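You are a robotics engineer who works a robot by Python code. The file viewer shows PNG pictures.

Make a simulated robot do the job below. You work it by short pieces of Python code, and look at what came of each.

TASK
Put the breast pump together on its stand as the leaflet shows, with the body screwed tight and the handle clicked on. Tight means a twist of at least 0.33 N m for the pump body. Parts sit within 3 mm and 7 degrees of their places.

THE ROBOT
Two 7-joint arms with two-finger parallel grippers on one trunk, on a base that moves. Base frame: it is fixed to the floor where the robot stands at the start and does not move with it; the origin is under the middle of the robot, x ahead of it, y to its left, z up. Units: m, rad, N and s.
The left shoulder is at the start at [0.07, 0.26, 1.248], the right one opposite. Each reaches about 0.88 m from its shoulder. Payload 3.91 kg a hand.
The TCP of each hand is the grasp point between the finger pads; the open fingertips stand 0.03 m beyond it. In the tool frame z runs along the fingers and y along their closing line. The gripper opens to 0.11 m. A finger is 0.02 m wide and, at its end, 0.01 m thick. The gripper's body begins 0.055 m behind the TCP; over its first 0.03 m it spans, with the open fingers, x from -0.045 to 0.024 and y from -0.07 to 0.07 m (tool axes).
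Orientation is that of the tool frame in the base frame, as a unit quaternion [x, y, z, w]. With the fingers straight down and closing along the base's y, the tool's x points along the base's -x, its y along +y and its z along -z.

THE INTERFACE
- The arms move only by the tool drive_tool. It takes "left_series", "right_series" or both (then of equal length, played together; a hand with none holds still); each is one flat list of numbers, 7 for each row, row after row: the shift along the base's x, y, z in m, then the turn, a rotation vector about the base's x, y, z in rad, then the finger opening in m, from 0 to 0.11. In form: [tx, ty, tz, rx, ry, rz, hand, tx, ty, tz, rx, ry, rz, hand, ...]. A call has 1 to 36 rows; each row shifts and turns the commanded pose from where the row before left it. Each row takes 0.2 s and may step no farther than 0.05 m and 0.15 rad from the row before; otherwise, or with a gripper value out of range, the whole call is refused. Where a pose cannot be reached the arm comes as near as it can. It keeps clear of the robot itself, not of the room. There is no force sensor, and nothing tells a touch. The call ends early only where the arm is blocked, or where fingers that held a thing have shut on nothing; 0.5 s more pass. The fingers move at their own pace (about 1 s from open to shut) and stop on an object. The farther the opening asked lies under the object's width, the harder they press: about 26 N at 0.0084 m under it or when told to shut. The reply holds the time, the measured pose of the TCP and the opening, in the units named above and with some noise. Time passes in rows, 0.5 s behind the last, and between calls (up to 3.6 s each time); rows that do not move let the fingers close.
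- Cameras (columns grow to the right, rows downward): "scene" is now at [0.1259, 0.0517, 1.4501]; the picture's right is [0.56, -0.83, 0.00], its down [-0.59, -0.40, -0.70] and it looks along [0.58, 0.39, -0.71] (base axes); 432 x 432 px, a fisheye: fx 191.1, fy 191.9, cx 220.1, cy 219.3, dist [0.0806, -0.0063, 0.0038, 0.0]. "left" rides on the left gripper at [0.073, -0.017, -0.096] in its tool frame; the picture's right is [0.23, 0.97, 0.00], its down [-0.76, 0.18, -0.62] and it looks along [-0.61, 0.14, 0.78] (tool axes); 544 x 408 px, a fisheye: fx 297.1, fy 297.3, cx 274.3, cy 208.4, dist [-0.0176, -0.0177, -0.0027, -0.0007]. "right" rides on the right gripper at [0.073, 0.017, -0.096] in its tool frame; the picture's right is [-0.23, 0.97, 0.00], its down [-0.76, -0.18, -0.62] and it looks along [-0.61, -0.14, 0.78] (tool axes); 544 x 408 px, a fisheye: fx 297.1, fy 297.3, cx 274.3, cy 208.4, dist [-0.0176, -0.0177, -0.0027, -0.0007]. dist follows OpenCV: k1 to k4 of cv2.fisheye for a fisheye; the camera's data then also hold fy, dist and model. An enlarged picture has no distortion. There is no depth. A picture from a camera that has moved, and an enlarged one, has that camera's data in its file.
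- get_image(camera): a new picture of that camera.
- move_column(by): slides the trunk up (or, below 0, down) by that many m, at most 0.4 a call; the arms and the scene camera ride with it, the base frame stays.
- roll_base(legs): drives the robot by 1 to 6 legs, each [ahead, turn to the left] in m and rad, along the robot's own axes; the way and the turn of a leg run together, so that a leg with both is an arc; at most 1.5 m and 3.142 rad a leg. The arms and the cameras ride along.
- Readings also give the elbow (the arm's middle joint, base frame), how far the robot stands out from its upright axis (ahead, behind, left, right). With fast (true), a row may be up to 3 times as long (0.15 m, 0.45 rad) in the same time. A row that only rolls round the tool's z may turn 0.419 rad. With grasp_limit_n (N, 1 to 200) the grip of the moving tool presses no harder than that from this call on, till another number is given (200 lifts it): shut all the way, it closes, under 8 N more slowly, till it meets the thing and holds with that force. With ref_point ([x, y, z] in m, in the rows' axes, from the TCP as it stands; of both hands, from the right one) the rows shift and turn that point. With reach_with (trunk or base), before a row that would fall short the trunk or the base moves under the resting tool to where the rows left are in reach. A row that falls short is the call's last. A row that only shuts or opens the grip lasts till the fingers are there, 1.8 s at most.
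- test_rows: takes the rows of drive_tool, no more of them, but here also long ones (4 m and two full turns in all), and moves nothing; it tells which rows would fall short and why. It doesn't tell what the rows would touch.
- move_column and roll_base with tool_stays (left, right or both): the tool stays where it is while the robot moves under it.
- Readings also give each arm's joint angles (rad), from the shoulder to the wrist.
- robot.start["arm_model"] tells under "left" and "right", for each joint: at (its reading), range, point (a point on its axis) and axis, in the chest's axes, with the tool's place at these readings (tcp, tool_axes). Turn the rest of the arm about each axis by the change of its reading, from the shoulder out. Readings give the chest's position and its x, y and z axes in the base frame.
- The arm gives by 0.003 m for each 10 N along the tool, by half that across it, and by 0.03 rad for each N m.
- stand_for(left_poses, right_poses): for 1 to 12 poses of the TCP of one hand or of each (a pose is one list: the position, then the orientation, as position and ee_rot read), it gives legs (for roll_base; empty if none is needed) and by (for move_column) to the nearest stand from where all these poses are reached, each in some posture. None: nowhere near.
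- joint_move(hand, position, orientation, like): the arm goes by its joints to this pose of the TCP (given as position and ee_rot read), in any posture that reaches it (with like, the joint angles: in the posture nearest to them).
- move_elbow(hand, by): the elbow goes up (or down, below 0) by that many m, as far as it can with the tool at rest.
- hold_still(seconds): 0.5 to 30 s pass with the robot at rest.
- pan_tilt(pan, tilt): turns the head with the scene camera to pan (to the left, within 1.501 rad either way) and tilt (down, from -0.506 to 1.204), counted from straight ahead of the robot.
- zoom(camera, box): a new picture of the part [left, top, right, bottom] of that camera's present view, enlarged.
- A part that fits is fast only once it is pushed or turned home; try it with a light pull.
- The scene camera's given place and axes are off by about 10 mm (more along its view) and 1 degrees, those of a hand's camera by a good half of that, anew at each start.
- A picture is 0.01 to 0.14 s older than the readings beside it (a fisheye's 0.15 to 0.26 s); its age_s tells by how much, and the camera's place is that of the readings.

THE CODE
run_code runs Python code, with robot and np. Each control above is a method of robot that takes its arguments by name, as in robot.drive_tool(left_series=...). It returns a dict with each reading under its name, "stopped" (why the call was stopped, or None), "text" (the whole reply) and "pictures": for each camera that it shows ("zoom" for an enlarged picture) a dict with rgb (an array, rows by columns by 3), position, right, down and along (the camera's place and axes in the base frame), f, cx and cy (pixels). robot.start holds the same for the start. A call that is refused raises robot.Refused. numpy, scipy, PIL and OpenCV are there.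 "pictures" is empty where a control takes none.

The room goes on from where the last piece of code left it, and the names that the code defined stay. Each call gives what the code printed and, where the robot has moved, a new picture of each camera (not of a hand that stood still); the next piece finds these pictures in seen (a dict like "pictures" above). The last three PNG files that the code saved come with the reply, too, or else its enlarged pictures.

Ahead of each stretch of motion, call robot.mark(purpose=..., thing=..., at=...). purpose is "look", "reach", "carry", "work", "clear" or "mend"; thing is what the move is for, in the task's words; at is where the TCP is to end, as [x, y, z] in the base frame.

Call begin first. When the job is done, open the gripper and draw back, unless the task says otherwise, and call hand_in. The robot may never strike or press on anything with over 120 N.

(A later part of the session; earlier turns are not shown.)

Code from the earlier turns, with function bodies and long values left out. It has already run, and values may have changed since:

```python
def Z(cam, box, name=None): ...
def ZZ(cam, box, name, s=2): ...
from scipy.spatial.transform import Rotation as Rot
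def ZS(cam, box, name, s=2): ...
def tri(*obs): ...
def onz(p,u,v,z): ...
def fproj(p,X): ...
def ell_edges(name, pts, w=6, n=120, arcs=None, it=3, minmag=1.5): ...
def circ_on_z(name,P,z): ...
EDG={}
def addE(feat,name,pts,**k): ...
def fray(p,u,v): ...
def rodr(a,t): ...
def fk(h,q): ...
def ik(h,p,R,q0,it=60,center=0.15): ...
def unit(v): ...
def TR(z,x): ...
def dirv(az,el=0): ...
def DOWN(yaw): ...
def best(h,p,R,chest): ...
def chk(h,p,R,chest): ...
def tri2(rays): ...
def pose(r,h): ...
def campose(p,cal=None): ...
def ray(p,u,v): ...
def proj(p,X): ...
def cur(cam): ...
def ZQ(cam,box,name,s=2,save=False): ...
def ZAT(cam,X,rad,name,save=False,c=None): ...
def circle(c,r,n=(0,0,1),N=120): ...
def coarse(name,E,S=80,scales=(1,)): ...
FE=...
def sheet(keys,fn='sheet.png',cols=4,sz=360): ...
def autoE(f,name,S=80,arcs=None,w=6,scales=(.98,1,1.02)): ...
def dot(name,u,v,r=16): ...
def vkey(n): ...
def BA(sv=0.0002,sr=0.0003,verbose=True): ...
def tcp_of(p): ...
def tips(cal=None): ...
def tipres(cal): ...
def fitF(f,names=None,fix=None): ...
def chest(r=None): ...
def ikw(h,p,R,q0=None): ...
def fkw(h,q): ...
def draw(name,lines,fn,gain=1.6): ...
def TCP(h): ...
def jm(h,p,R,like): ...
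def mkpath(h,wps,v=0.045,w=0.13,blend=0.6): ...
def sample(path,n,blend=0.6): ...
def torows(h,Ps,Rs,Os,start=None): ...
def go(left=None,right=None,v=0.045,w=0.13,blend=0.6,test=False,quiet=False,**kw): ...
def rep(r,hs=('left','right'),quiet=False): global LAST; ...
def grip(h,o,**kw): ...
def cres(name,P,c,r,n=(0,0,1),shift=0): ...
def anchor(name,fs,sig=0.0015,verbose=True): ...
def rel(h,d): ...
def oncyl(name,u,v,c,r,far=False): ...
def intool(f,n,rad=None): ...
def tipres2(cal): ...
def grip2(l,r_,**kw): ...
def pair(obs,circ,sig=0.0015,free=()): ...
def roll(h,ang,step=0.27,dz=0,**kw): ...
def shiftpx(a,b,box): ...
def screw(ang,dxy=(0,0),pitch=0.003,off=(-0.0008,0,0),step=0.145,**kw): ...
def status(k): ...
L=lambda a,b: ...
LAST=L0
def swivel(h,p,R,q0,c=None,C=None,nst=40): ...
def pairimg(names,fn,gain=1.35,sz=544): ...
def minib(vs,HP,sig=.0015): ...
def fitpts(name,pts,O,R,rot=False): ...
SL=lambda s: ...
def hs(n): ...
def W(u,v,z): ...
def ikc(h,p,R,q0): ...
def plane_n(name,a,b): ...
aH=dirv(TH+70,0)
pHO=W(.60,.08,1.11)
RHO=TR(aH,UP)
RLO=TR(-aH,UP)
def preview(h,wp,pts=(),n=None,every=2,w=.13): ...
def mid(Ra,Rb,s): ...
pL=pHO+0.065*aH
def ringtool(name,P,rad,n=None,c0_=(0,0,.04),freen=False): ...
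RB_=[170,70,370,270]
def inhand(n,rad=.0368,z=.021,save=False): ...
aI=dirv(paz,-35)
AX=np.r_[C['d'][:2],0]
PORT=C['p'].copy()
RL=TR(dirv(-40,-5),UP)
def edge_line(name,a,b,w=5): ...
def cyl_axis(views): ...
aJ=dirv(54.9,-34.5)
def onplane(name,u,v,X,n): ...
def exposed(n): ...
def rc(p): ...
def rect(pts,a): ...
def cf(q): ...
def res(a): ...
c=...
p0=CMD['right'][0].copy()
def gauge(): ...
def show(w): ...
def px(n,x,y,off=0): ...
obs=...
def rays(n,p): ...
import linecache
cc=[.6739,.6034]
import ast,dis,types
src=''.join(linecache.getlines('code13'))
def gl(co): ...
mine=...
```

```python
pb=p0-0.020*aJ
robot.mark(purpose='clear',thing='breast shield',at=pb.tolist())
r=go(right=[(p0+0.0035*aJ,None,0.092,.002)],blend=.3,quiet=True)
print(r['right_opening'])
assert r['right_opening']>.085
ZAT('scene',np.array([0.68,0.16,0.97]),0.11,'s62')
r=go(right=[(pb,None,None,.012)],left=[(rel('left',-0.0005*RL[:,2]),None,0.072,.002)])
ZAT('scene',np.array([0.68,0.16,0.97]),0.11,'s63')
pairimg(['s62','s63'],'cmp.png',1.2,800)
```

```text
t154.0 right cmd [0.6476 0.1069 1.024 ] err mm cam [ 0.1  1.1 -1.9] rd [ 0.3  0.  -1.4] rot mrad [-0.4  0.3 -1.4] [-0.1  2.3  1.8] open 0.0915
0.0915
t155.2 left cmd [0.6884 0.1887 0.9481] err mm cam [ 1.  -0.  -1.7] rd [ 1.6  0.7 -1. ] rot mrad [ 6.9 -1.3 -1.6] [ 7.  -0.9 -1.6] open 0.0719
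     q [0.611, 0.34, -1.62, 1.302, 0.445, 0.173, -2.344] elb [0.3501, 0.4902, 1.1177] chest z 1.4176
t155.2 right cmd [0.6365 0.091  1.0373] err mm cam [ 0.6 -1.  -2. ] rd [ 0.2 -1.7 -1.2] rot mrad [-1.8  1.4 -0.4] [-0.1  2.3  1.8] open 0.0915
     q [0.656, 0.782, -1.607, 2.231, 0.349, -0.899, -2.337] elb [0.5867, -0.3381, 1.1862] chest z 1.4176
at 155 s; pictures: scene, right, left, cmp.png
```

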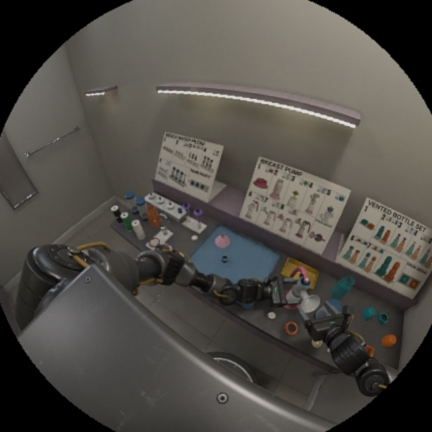

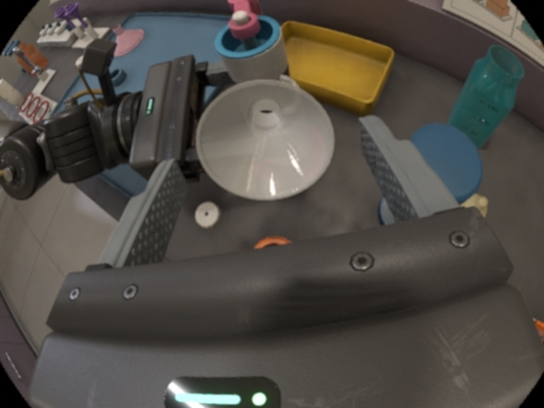

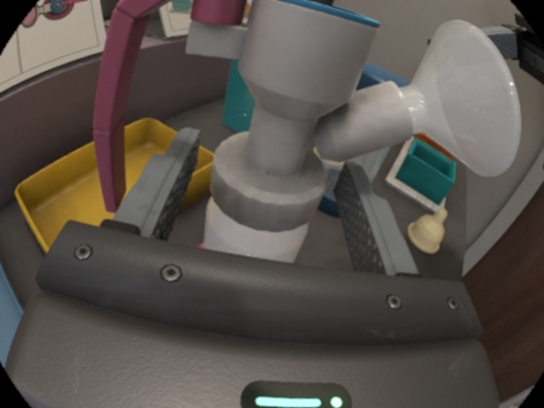

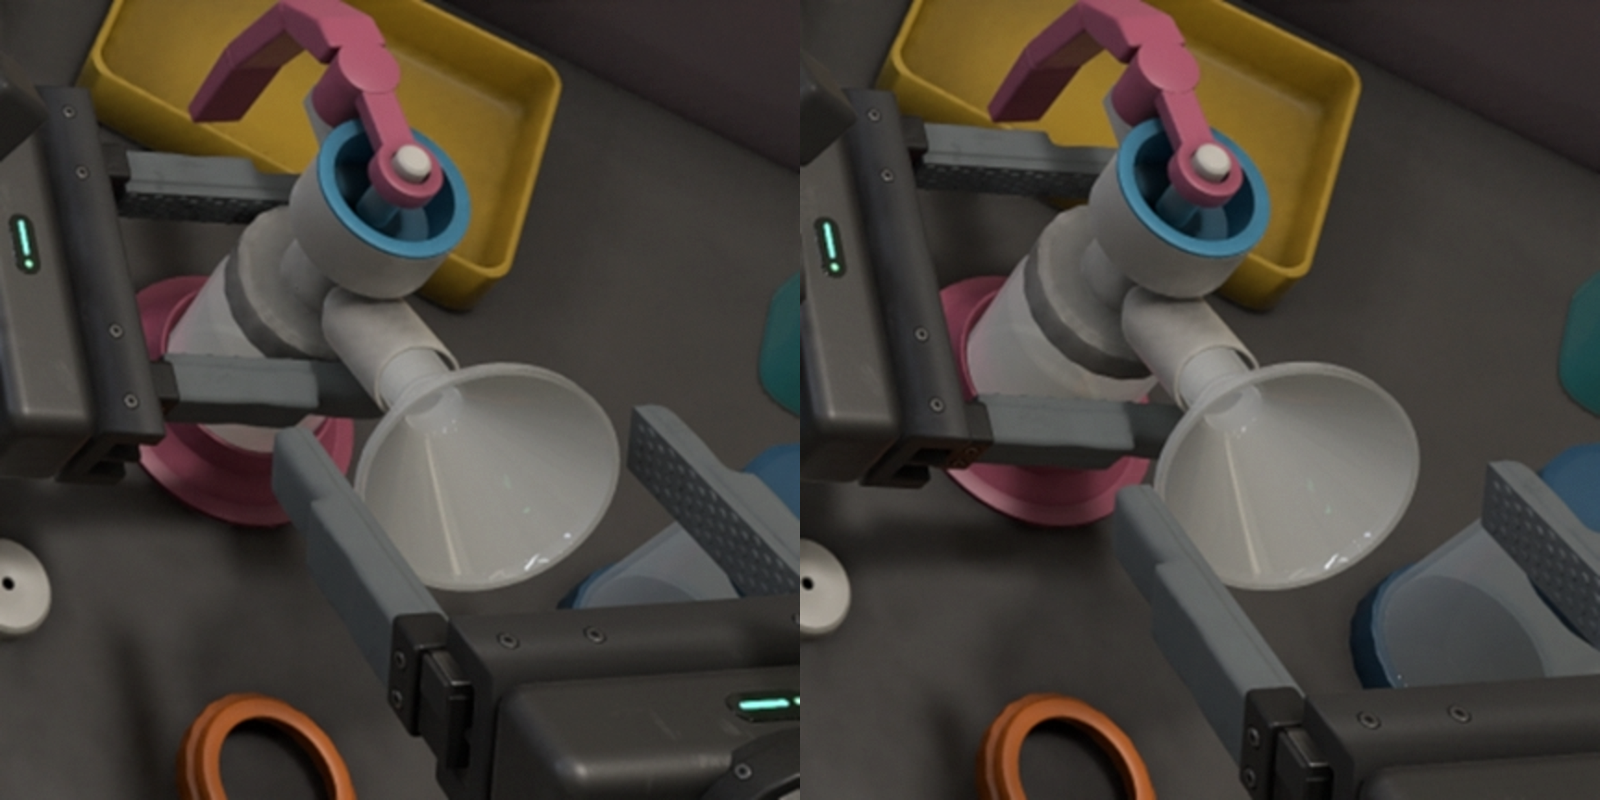

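```python
x=inhand('r63',z=.040)
Pr,Rr=tcp_of('r63'); RIM=Pr+Rr@x[:3]; print('RIM',RIM)
def pump_pts():
    pts=[circle(RIM,.0368,aI),circle(RIM+.015*aI,.024,aI),circle(PORT,.013,aI),circle(PORT+.02*aI,.013,aI)]
    for z,rr in ((1.025,.022),(1.0,.022),(.975,.012),(.953,.0254),(.94,.0254),(.92,.028),(.89,.028),(.86,.043),(1.045,.008)):
        pts.append(circle(AX+[0,0,z],rr))
    h_=dirv(54.7,0); s_=dirv(144.7,0)
    for a,z in ((.032,1.04),(.05,1.035),(.065,1.02),(.07,1.0),(.075,.98),(.075,.96),(.075,.94),(.068,.96),(.068,.94),(.06,1.0)):
        pts.append(np.array([AX+a*h_+[0,0,z]+b*s_ for b in (-.009,0,.009)]))
    return np.vstack(pts)
def hand_pts(h,o):
    pts=[[x,sg*(o/2+y),z] for x in (-.01,0,.01) for sg in (-1,1) for y in (0,.006,.012) for z in np.linspace(-.055,.03,12)]
    pts+=[[x,y,z] for x in (-.045,-.02,0,.024) for y in np.linspace(-.07,.07,15) for z in (-.055,-.07,-.085,-.11)]
    pts+=[[x,y,z] for x in (.06,.1) for y in (-.04,0,.04) for z in (-.08,-.12)]
    return np.array(pts)
from scipy.spatial import cKDTree
def clear(h,wp,o,extra=None):
    T=cKDTree(pump_pts()); path=mkpath(h,wp,w=.13); S=sample(path,40); H=hand_pts(h,o)
    if extra is not None: H=np.vstack([H,extra])
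    print(h,'clearance mm',[int(T.query(p_+H@R_.T)[0].min()*1000) for p_,R_ in zip(S[0],S[1])])
CU=np.array([.6735,.6035,.903])
ang=lambda A_,B_:np.degrees(Rot.from_matrix(A_.T@B_).magnitude())
for yw in (110,130,150,170,190,210,230):
    q_=ikw('left',CU+[0,0,.015],DOWN(yw),np.array(LAST['left_joint angles']))
    print(yw,DOWN(yw)[:,0].round(2),round(ang(RL,DOWN(yw))),round(ang(DOWN(yw),RLO)),q_)
```

```text
r63 ring in tool mm [-1.24 -1.96 41.15] tilt deg [3.2 0.3] rms 0.04
r63 ring in tool mm [-1.31 -2.11 42.67] tilt deg [0. 0.] rms 0.31
RIM [0.6553 0.1193 1.01  ]
110 [ 0.34 -0.94  0.  ] 89 92 (array([ 1.3116,  0.3649, -2.1712,  0.711 , -0.904 ,  0.3206, -2.5751]), np.float64(1.7051003553659328e-14), np.float64(0.39444060812396353))
130 [ 0.64 -0.77  0.  ] 85 97 (array([ 1.2746,  0.3672, -2.0317,  0.6511, -0.9902,  0.2509, -2.335 ]), np.float64(9.596631612522989e-14), np.float64(0.47585863408644014))
150 [ 0.87 -0.5   0.  ] 85 105 (array([ 1.2451,  0.3649, -1.9144,  0.5983, -1.0521,  0.1856, -2.0748]), np.float64(4.728243618316845e-13), np.float64(0.4140016803157176))
170 [ 0.98 -0.17  0.  ] 89 115 (array([ 1.2238,  0.361 , -1.8237,  0.5566, -1.093 ,  0.1312, -1.7926]), np.float64(1.7634500991757438e-12), np.float64(0.3730318571144611))
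190 [0.98 0.17 0.  ] 96 127 (array([ 1.2103,  0.3575, -1.7626,  0.5285, -1.1172,  0.0926, -1.4878]), np.float64(4.475439560937099e-12), np.float64(0.34884826181166373))
210 [0.87 0.5  0.  ] 106 140 (array([ 1.2028,  0.3553, -1.7268,  0.512 , -1.1301,  0.0693, -1.1644]), np.float64(7.913159041911871e-12), np.float64(0.33594633801538))
230 [0.64 0.77 0.  ] 117 153 (array([ 1.1956,  0.3529, -1.691 ,  0.4959, -1.1421,  0.0455, -0.8407]), np.float64(1.4441283872445557e-11), np.float64(0.32402010315136875))
at 155 s; pictures: 677_zoom.png
```

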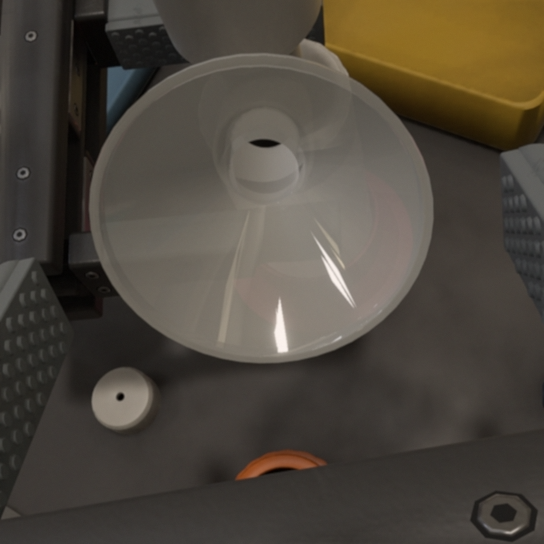

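```python
RC=DOWN(120)
ZAT('scene',CU+[0,0,.03],0.22,'s64')
pg=np.r_[CU[:2],.916]
def rectl(z,x0=-.045,x1=.024,y=.07): return np.array([pg+RC@np.array(v_) for v_ in ([x0,-y,z],[x1,-y,z],[x1,y,z],[x0,y,z],[x0,-y,z])])
draw('s64',[rectl(-.055),rectl(.066),np.array([W(.93,v_,.85) for v_ in np.linspace(0,.7,20)]),np.array([W(.93,v_,.95) for v_ in np.linspace(0,.7,20)])],'d1.png',1.4)
wl=[(rel('left',-0.075*RL[:,2]+[0,0,.005]),None,None,.02),(np.array([.64,.42,1.02]),mid(RL,RC,.55),0.045),(pg+[-.005,-.015,.085],mid(RL,RC,.97),None),(pg+[0,0,.045],RC,None,.025)]
wr=[(rel('right',-0.008*aJ+[0,0,.035]),None,None,.025),(pHO-0.07*aH,RHO,0.092)]
preview('left',wl,[[.1,-.017,-.1]]); preview('right',wr); clear('left',wl,.072); clear('right',wr,.092); go(left=wl,right=wr,test=True)
```

```text
[0.683 0.193 0.949] [[0.624, 0.265, 1.058]] [ 0.61  0.36 -1.62  1.33  0.45  0.17 -2.34] m0.66 e0.000 elb u0.48 v0.36 z1.12
[0.656 0.216 0.955] [[0.597, 0.288, 1.063]] [ 0.59  0.45 -1.64  1.44  0.47  0.16 -2.37] m0.64 e0.000 elb u0.47 v0.40 z1.12
[0.634 0.247 0.963] [[0.579, 0.315, 1.076]] [ 0.62  0.57 -1.66  1.57  0.44  0.11 -2.37] m0.63 e0.000 elb u0.47 v0.44 z1.14
[0.634 0.3   0.981] [[0.601, 0.348, 1.11]] [ 0.8   0.71 -1.7   1.72  0.19 -0.05 -2.29] m0.71 e0.000 elb u0.49 v0.48 z1.20
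[0.637 0.355 0.999] [[0.626, 0.379, 1.139]] [ 1.01  0.81 -1.74  1.79 -0.12 -0.12 -2.16] m0.73 e0.000 elb u0.51 v0.51 z1.26
[0.64  0.411 1.015] [[0.652, 0.407, 1.157]] [ 1.22  0.83 -1.78  1.77 -0.45 -0.1  -2.05] m0.75 e0.000 elb u0.53 v0.52 z1.32
[0.649 0.474 1.014] [[0.683, 0.444, 1.149]] [ 1.36  0.77 -1.85  1.61 -0.71 -0.   -2.06] m0.72 e0.000 elb u0.56 v0.50 z1.35
[0.66  0.54  1.006] [[0.712, 0.484, 1.126]] [ 1.46  0.66 -1.95  1.35 -0.91  0.11 -2.17] m0.55 e0.000 elb u0.59 v0.47 z1.37
[0.67  0.591 0.988] [[0.733, 0.517, 1.092]] [ 1.46  0.51 -2.07  1.04 -1.    0.2  -2.32] m0.46 e0.000 elb u0.62 v0.42 z1.36
[0.674 0.604 0.961] [[0.738, 0.525, 1.061]] [ 1.4   0.44 -2.12  0.88 -0.98  0.26 -2.38] m0.45 e0.000 elb u0.62 v0.39 z1.34
[0.636 0.09  1.046] [] [ 0.68  0.79 -1.6   2.26  0.33 -0.92 -2.32] m0.25 e0.000 elb u0.45 v-0.51 z1.19
[0.625 0.096 1.078] [] [ 0.7   0.81 -1.6   2.34  0.32 -0.91 -2.33] m0.18 e0.000 elb u0.46 v-0.51 z1.20
[0.599 0.126 1.089] [] [ 0.65  0.78 -1.59  2.3   0.36 -0.65 -2.44] m0.22 e0.000 elb u0.45 v-0.51 z1.18
[0.572 0.158 1.099] [] [ 0.63  0.73 -1.61  2.22  0.35 -0.38 -2.49] m0.29 e0.000 elb u0.45 v-0.49 z1.17
[0.548 0.188 1.108] [] [ 0.64  0.66 -1.63  2.12  0.34 -0.13 -2.52] m0.39 e0.000 elb u0.46 v-0.47 z1.16
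[0.542 0.194 1.11 ] [] [ 0.64  0.65 -1.63  2.1   0.33 -0.08 -2.53] m0.41 e0.000 elb u0.46 v-0.46 z1.16
left clearance mm [10, 10, 10, 10, 13, 16, 22, 28, 34, 40, 45, 52, 60, 68, 77, 87, 98, 109, 120, 128, 137, 147, 157, 169, 181, 193, 206, 216, 220, 225, 231, 237, 244, 250, 254, 257, 259, 259, 260, 260]
right clearance mm [16, 17, 19, 21, 24, 27, 30, 33, 35, 37, 37, 37, 36, 35, 33, 32, 30, 29, 28, 28, 29, 31, 33, 36, 40, 45, 49, 53, 57, 61, 60, 56, 53, 50, 49, 47, 47, 47, 47, 47]
19 rows: every row is in reach
at 155 s; pictures: scene, d1.png
```

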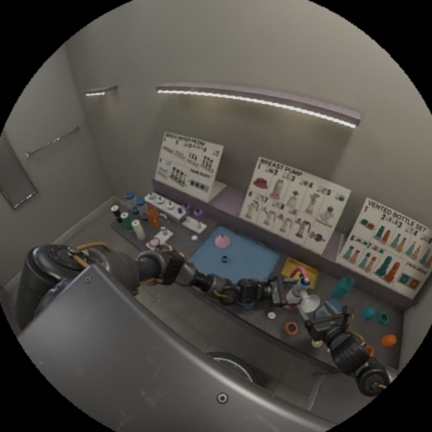

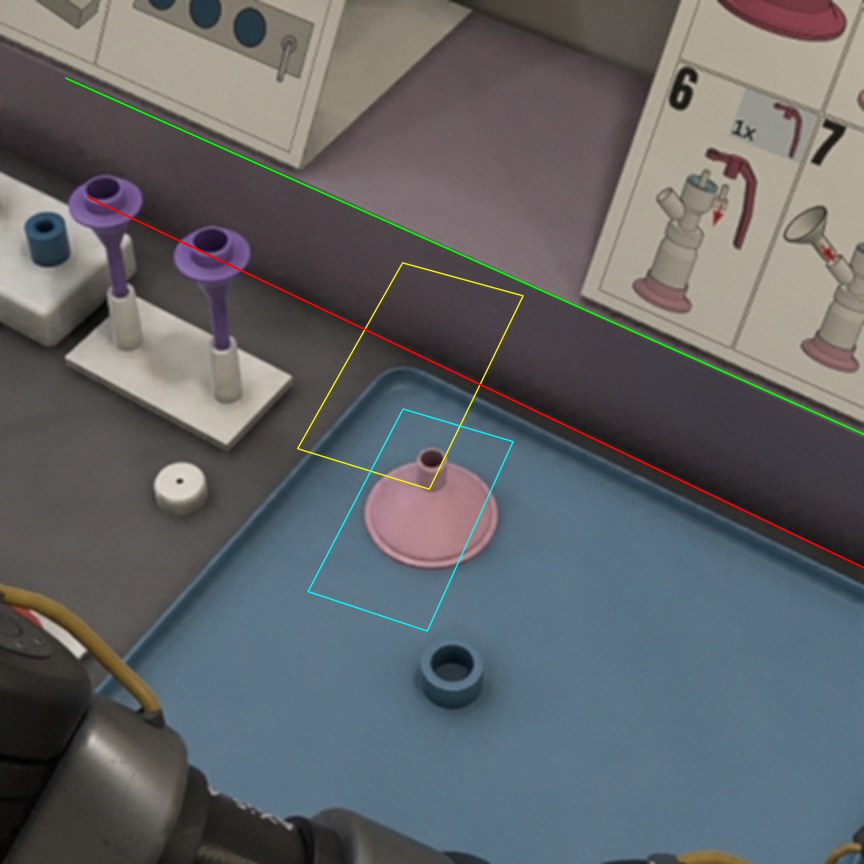

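```python
robot.mark(purpose='reach',thing='cushion',at=pg.tolist())
r=go(left=wl,right=wr)
ZAT('left',CU-[0,0,.025],0.055,'l65',save=True)
FE['cu_rim']=np.array([.6735,.6035,.8553,.0368]); autoE('cu_rim','l65',S=50,w=5)
Pt,RT=tcp_of('l65')
print(intool('cu_rim','l65')*1000, RT.T@(np.r_[circ_on_z('l65',EDG[('cu_rim','l65')],.8553)[0],.8553]-Pt)*1000)
sheet([('cu_rim','l65')],cols=1)
```

```text
t159.5 left cmd [0.6735 0.6035 0.961 ] err mm cam [ 0.8  3.5 -1.8] rd [ 0.   2.5 -1.3] rot mrad [ 2.1  1.3 -7.1] [ 1.   1.7 -2.8] open 0.0448
     q [1.403, 0.438, -2.136, 0.869, -0.97, 0.269, -2.382] elb [0.4672, 0.571, 1.3438] chest z 1.4179
t159.5 right cmd [0.5425 0.1944 1.11  ] err mm cam [ 1.5  1.7 -1.4] rd [ 1.2 -0.2 -0.1] rot mrad [-0.1  1.3 -2.8] [-1.   1.  -5.3] open 0.0915
     q [0.632, 0.646, -1.621, 2.098, 0.328, -0.082, -2.531] elb [0.5863, -0.2962, 1.1563] chest z 1.4179
[  3.2896  -0.0261 103.6677] [  3.2186  -0.0132 103.8713]
at 159 s; pictures: scene, right, left, l65.png, sheet.png
```

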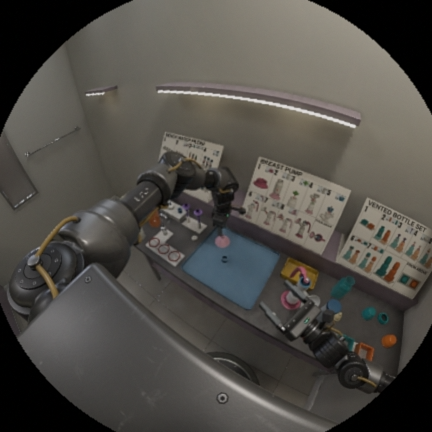

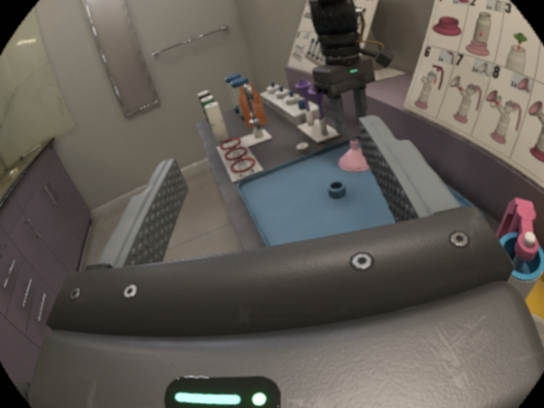

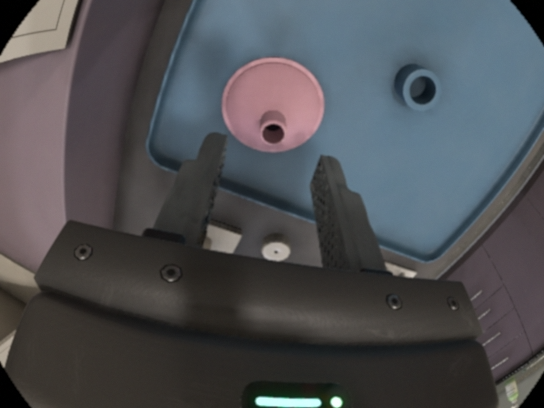

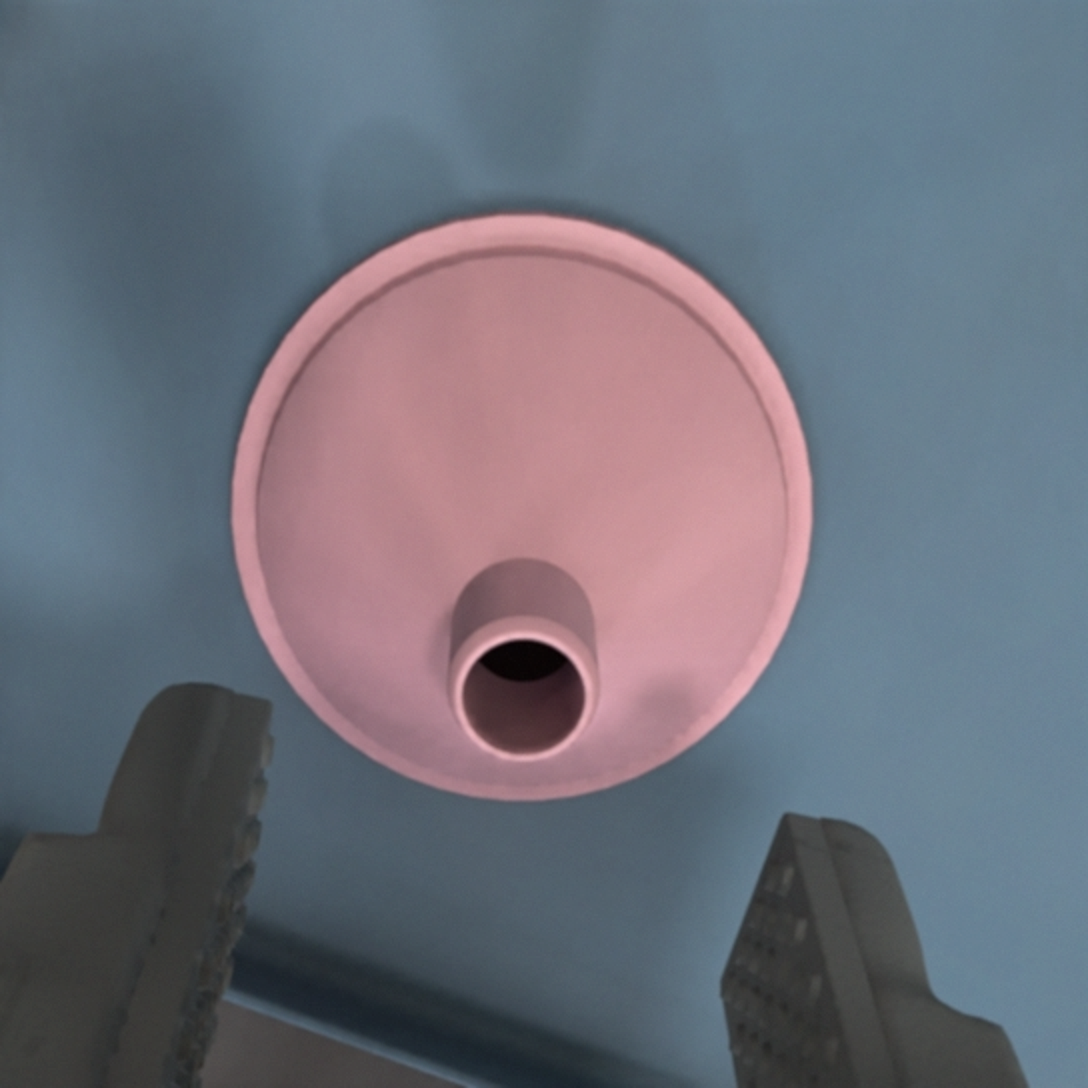

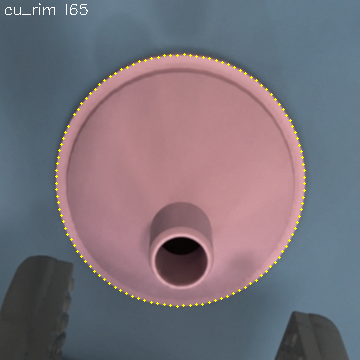

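```python
robot.mark(purpose='reach',thing='cushion',at=rel('left',RC@[.0027,0,.0425]).tolist())
r=go(left=[(rel('left',RC@[.0027,0,.018]),None,0.030,.018),(rel('left',RC@[.0027,0,.0425]),None,None,.014)],quiet=True)
ZAT('left',CU-[0,0,.025],0.05,'l66'); autoE('cu_rim','l66',S=50,w=5,arcs=[(210,360),(0,30)]); tc=intool('cu_rim','l66'); print(tc*1000)
assert abs(tc[0])<.003 and abs(tc[1])<.003 and .058<tc[2]<.065
r=grip('left',0.0)
ZAT('left',CU-[0,0,.025],0.05,'l67'); autoE('cu_rim','l67',S=50,w=5,arcs=[(210,360),(0,30)]); tc=intool('cu_rim','l67'); print(tc*1000)
ZAT('right',CU-[0,0,.015],0.05,'r67')
pairimg(['l67','r67'],'cmp.png',1.3,700)
pL=pHO+0.062*aH
wl=[(rel('left',[0,0,.06]),None,None,.03),(pL+0.05*aH+[.01,0,-.01],mid(RC,RLO,.9),None),(pL,RLO,None,.03)]
preview('left',wl,[[0,0,.066]]); go(left=wl,test=True)
```

```text
t160.8 left cmd [0.6748 0.6012 0.9185] err mm cam [ 0.4  2.1 -1. ] rd [ 0.8  1.  -0. ] rot mrad [ 0.6  2.7 -6.5] [-0.7  2.7 -2.8] open 0.0302
[-1.7867  0.9663 65.1584]
Traceback (most recent call last):
  File "code119", line 4, in <module>
    assert abs(tc[0])<.003 and abs(tc[1])<.003 and .058<tc[2]<.065
           ^^^^^^^^^^^^^^^^^^^^^^^^^^^^^^^^^^^^^^^^^^^^^^^^^^^^^^^
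AssertionError
at 161 s; pictures: scene, right, left, 691_zoom.png
```

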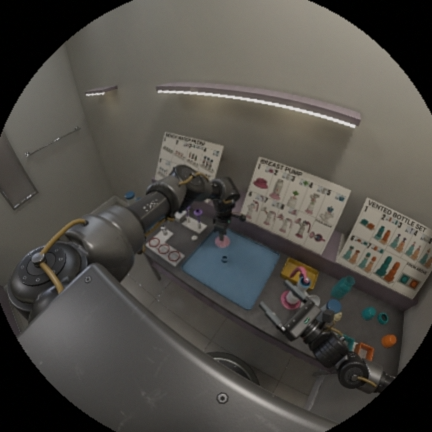

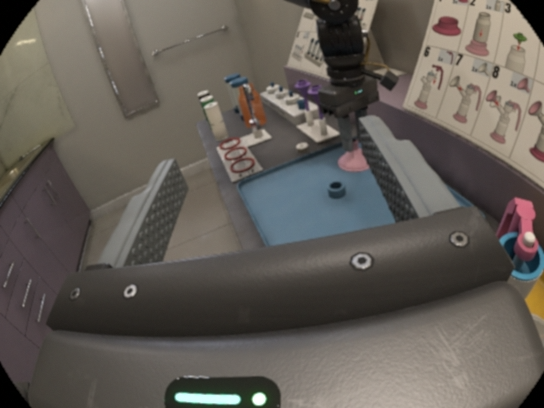

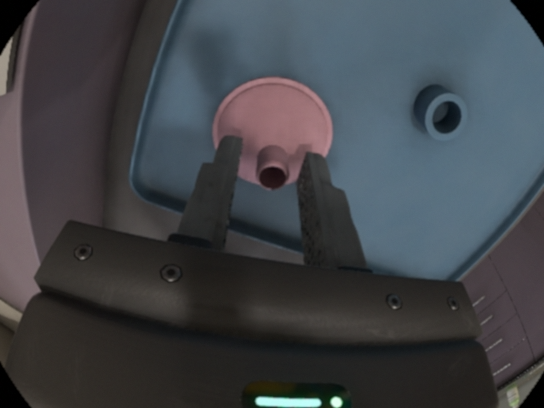

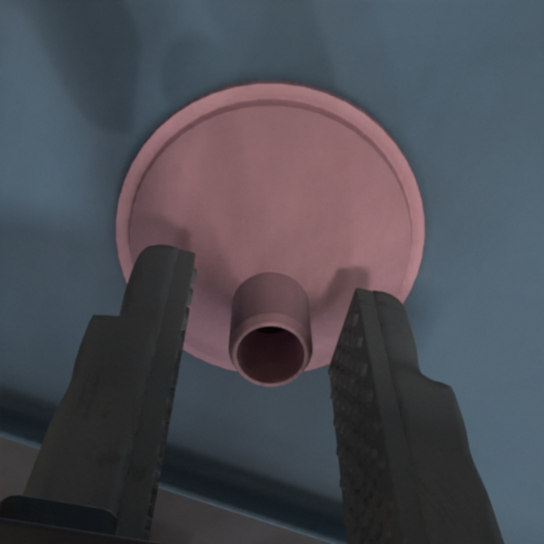

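```python
E=addE('cul','l66',[(250,545),(232,450),(262,335),(360,220),(530,166),(700,208),(815,325),(850,460),(820,585)],w=5)
x=ringtool('l66',E,.0368,c0_=(0,0,.06))
sheet([('cul','l66'),('cu_rim','l66')],cols=2)
```

```text
l66 ring in tool mm [-2.01  1.12 65.56] tilt deg [-0. -0.] rms 0.04
at 161 s; pictures: sheet.png
```

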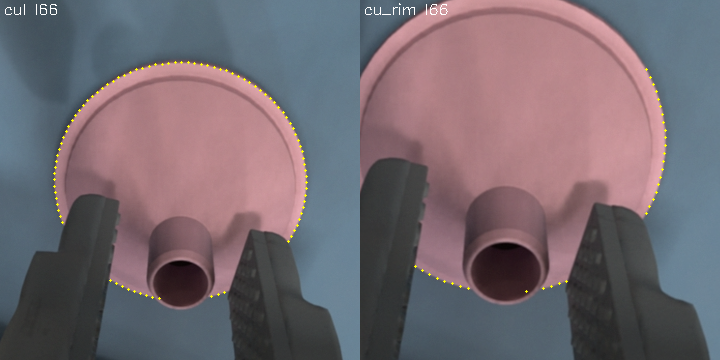

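```python
r=grip('left',0.0)
ZAT('left',CU-[0,0,.025],0.05,'l67')
ZAT('right',CU-[0,0,.015],0.05,'r67')
pairimg(['l67','r67'],'cmp.png',1.3,700)
pL=pHO+0.062*aH
wl=[(rel('left',[0,0,.06]),None,None,.03),(pL+0.05*aH+[.01,0,-.01],mid(RC,RLO,.9),None),(pL,RLO,None,.03)]
preview('left',wl,[[0,0,.066]]); go(left=wl,test=True)
```

```text
t161.6 left cmd [0.6748 0.6012 0.9185] err mm cam [ 0.6  2.4 -1.2] rd [ 1.   1.1 -0.2] rot mrad [ 0.5  2.7 -6.8] [-0.7  2.7 -2.8] open 0.0147
[0.675 0.601 0.93 ] [[0.675, 0.601, 0.864]] [ 1.34  0.38 -2.15  0.76 -0.93  0.3  -2.39] m0.41 e0.000 elb u0.62 v0.38 z1.32
[0.671 0.594 0.978] [[0.672, 0.591, 0.912]] [ 1.44  0.48 -2.1   0.97 -0.99  0.26 -2.36] m0.47 e0.000 elb u0.62 v0.41 z1.36
[0.653 0.559 1.001] [[0.656, 0.541, 0.938]] [ 1.45  0.62 -2.    1.17 -0.94  0.33 -2.38] m0.52 e0.000 elb u0.60 v0.46 z1.37
[0.633 0.52  1.022] [[0.638, 0.488, 0.965]] [ 1.42  0.73 -1.91  1.31 -0.87  0.46 -2.42] m0.58 e0.000 elb u0.57 v0.49 z1.36
[0.613 0.482 1.043] [[0.619, 0.437, 0.995]] [ 1.37  0.81 -1.83  1.41 -0.79  0.61 -2.45] m0.55 e0.000 elb u0.55 v0.51 z1.35
[0.593 0.443 1.064] [[0.598, 0.388, 1.028]] [ 1.28  0.86 -1.76  1.48 -0.69  0.76 -2.48] m0.53 e0.000 elb u0.53 v0.53 z1.34
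[0.573 0.405 1.085] [[0.576, 0.342, 1.063]] [ 1.17  0.88 -1.68  1.54 -0.58  0.91 -2.48] m0.52 e0.000 elb u0.52 v0.53 z1.31
[0.555 0.361 1.103] [[0.555, 0.296, 1.095]] [ 1.05  0.86 -1.6   1.59 -0.46  1.01 -2.48] m0.53 e0.000 elb u0.51 v0.53 z1.28
[0.546 0.326 1.11 ] [[0.544, 0.26, 1.11]] [ 0.97  0.82 -1.55  1.63 -0.39  1.02 -2.46] m0.54 e0.000 elb u0.51 v0.52 z1.26
17 rows: every row is in reach
at 162 s; pictures: scene, left, cmp.png
```

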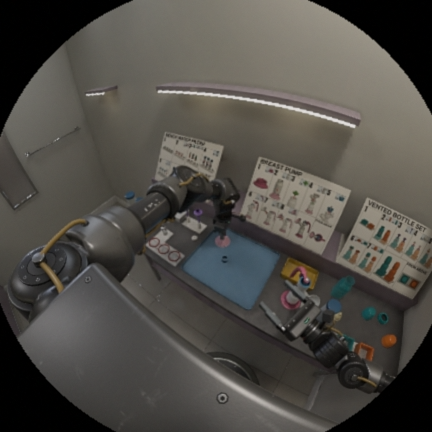

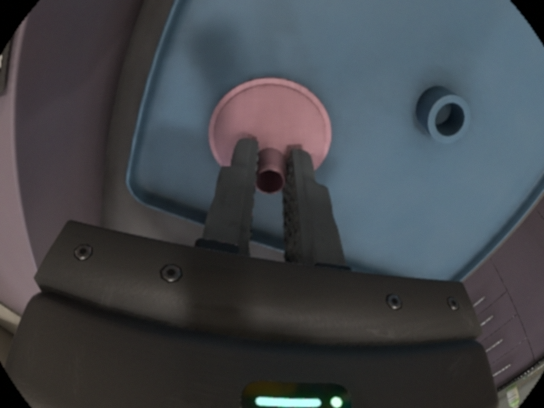

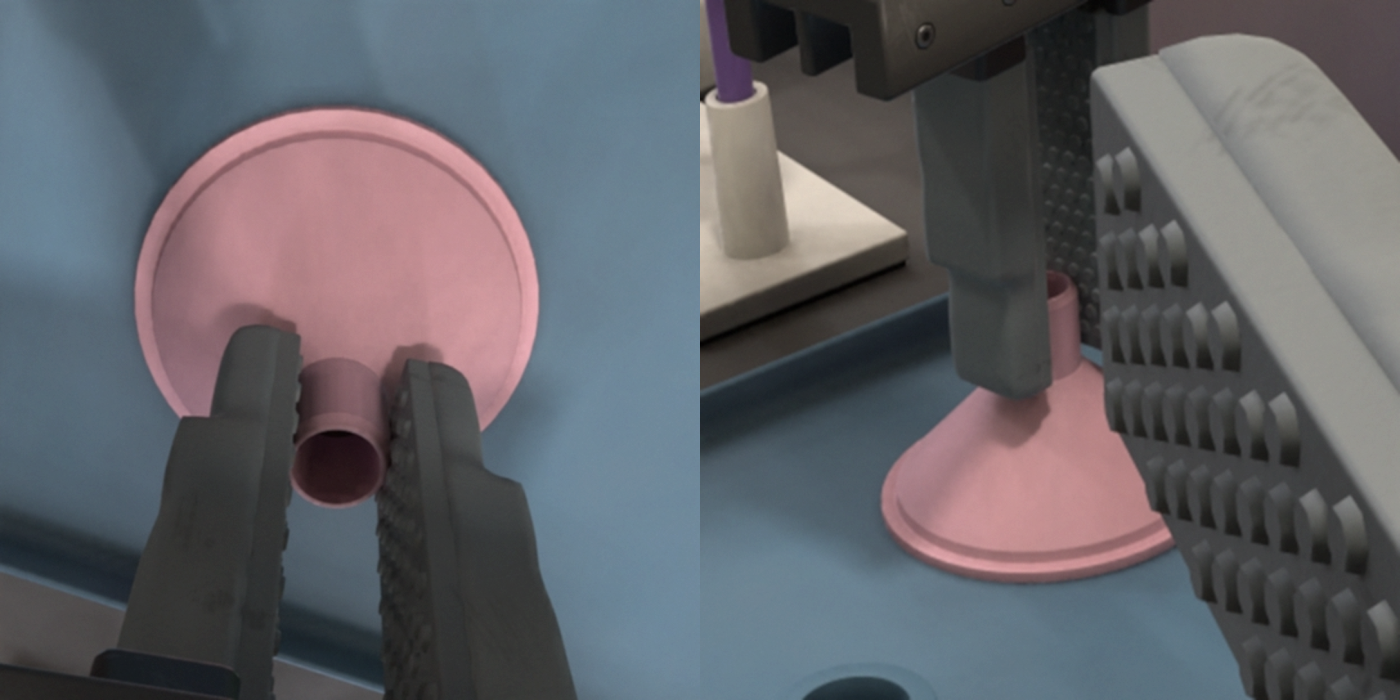

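```python
pL=pHO+0.055*aH
wl=[(rel('left',[0,0,.06]),None,None,.03),(pL+0.05*aH+[.01,0,-.01],mid(RC,RLO,.9),None),(pL,RLO,None,.03)]
robot.mark(purpose='carry',thing='cushion',at=pL.tolist())
r=go(left=wl)
ZQ('right',RB_,'r68',save=True); ZAT('scene',pHO-.01*aH,0.075,'s68',save=True); ZAT('left',pHO-.01*aH,0.075,'l68',save=True);
```

```text
t165.4 left cmd [0.5462 0.3193 1.11  ] err mm cam [2.4 1.2 0.6] rd [1.8 0.6 1.3] rot mrad [-0.6 -5.6  6. ] [-1.1 -5.   4.7] open 0.0147
     q [0.967, 0.82, -1.546, 1.646, -0.38, 1.0, -2.454] elb [0.3183, 0.6471, 1.2592] chest z 1.4179
at 165 s; pictures: scene, right, left, r68.png, s68.png, l68.png
```

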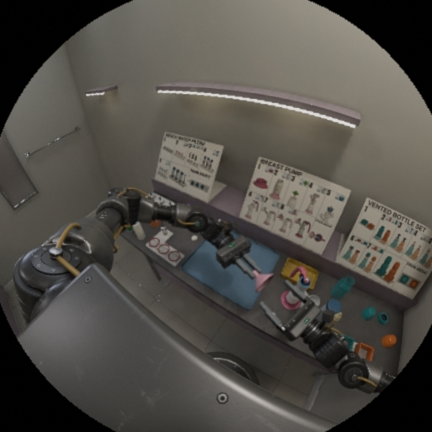

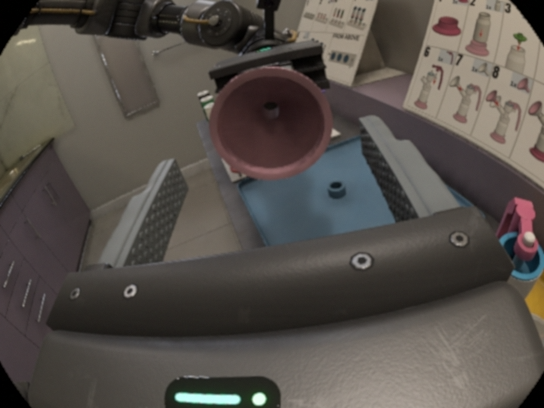

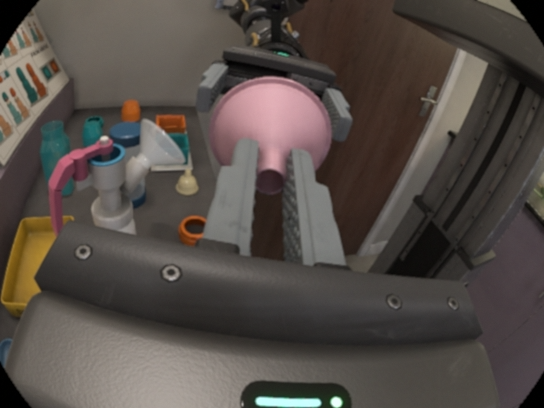

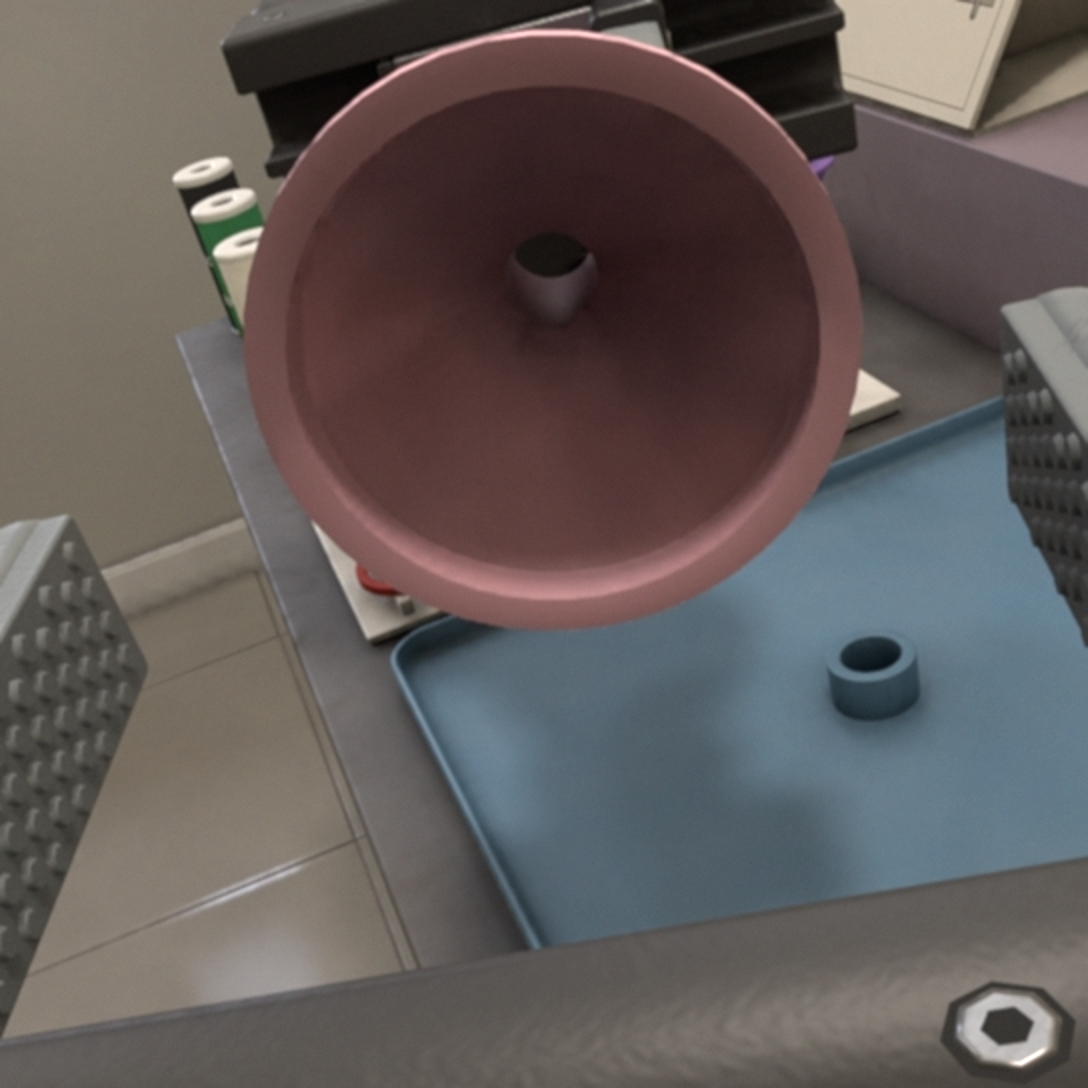

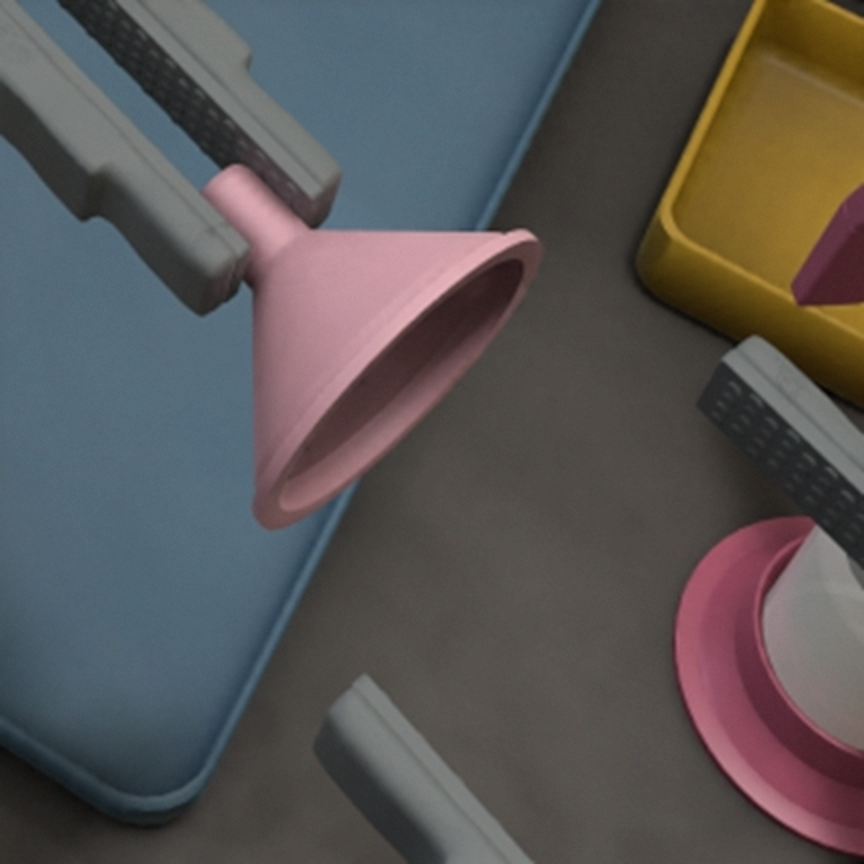

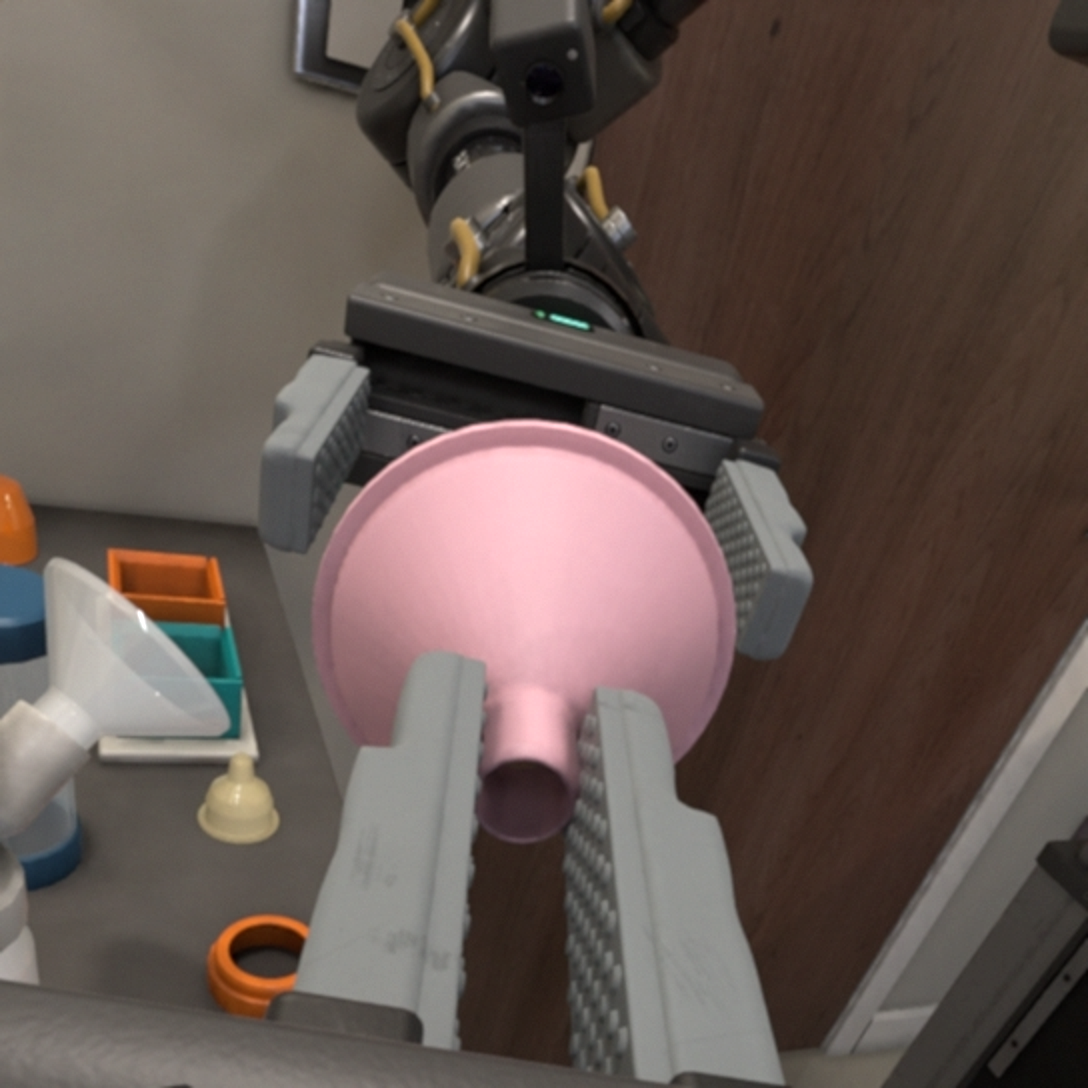

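```python
pr_=[(243,335),(280,195),(380,83),(545,36),(700,72),(820,185),(862,325),(825,475),(720,585),(560,630),(400,595),(285,480)]
E=addE('shr','r68',pr_,w=4)
x=ringtool('r68',E,.0368); xf=ringtool('r68',E,.0368,freen=True); x2=ringtool('r68',E,.0362)
Pr,Rr=tcp_of('r68')
ps_=[(265,518),(268,490),(300,432),(350,370),(420,300),(480,256),(530,238),(541,255),(525,300),(480,365),(420,432),(350,492),(290,526)]
# fingertip centres as seen by the scene camera, for a relative check
tips=np.array([Pr+Rr@np.array(v_) for v_ in ([.01,.04575,.03],[-.01,.04575,.03],[.01,-.04575,.03])])
print(proj('s68',tips))
for rad_,xx in ((.0368,x),(.0362,x2)):
    draw('s68',[circle(Pr+Rr@xx[:3],rad_,Rr[:,2]),tips],'d%d.png'%(rad_>.0365),1.3)
```

```text
r68 ring in tool mm [-0.94  1.12 63.72] tilt deg [ 0. -0.] rms 0.11
r68 ring in tool mm [-0.92  1.29 63.51] tilt deg [ 0.5 -1. ] rms 0.05
r68 ring in tool mm [ 0.16  1.4  61.07] tilt deg [ 0. -0.] rms 0.11
[[708.572  354.6772]
 [681.5352 402.2805]
 [358.3892 660.8736]]
at 165 s; pictures: d1.png, d0.png
```

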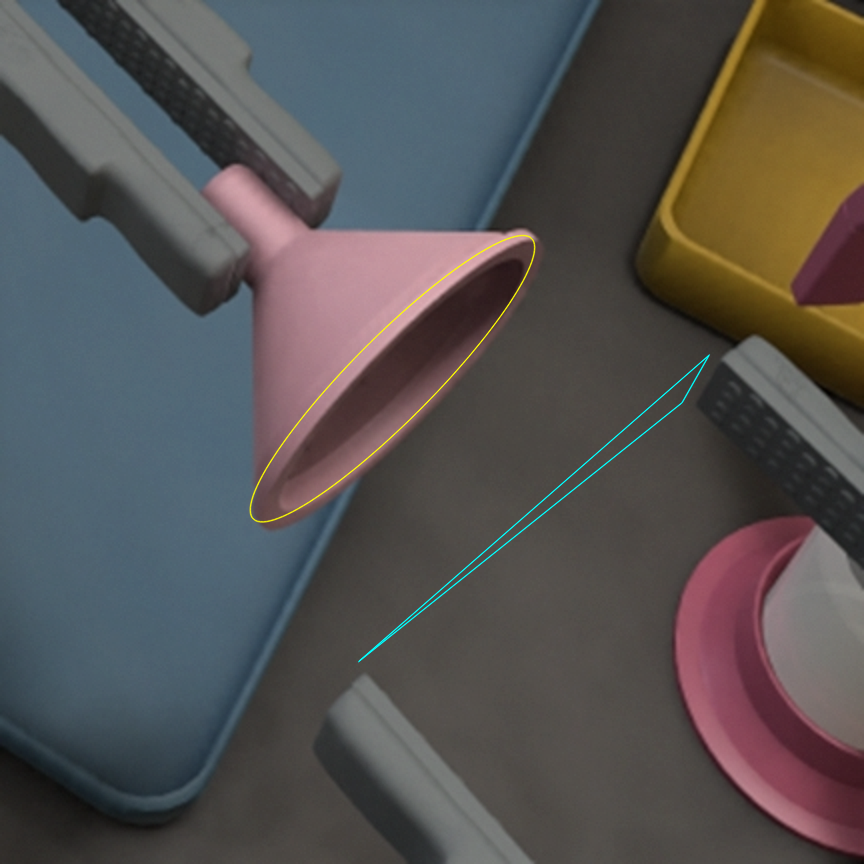

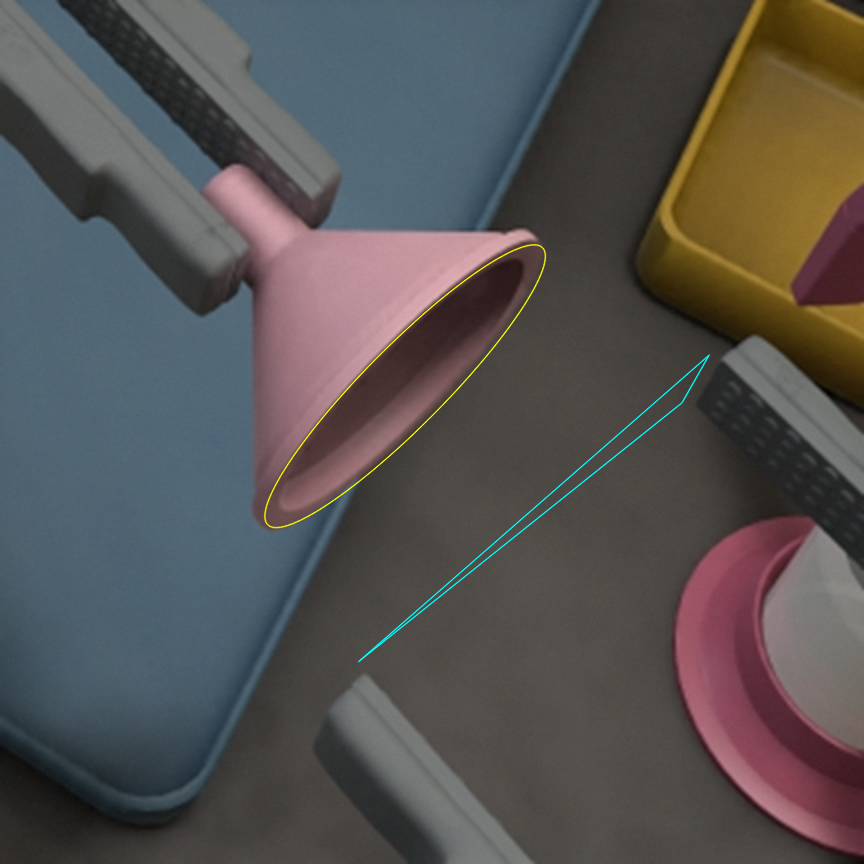

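```python
d=np.array([0,.0015,.039])
robot.mark(purpose='reach',thing='cushion',at=rel('right',RHO@d).tolist())
r=go(right=[(rel('right',RHO@[d[0],d[1],.018]),None,0.084,.015),(rel('right',RHO@d),None,None,.012)],quiet=True)
x=inhand('r69',rad=.0363,z=.023,save=True); ZAT('scene',pHO-.005*aH,0.055,'s69',save=True); ZAT('left',pHO-.01*aH,0.06,'l69',save=True);
```

```text
t166.9 right cmd [0.5451 0.2333 1.11  ] err mm cam [ 0.8 -0.1 -2.1] rd [ 1.5 -0.6 -0.4] rot mrad [-1.  -1.  -4.1] [-2.   0.  -4.3] open 0.0835
r69 ring in tool mm [ 1.32  0.59 21.65] tilt deg [-0.8 -1.1] rms 0.04
r69 ring in tool mm [ 1.55  0.49 21.04] tilt deg [-0. -0.] rms 0.15
at 167 s; pictures: scene, right, left, r69.png, s69.png, l69.png
```

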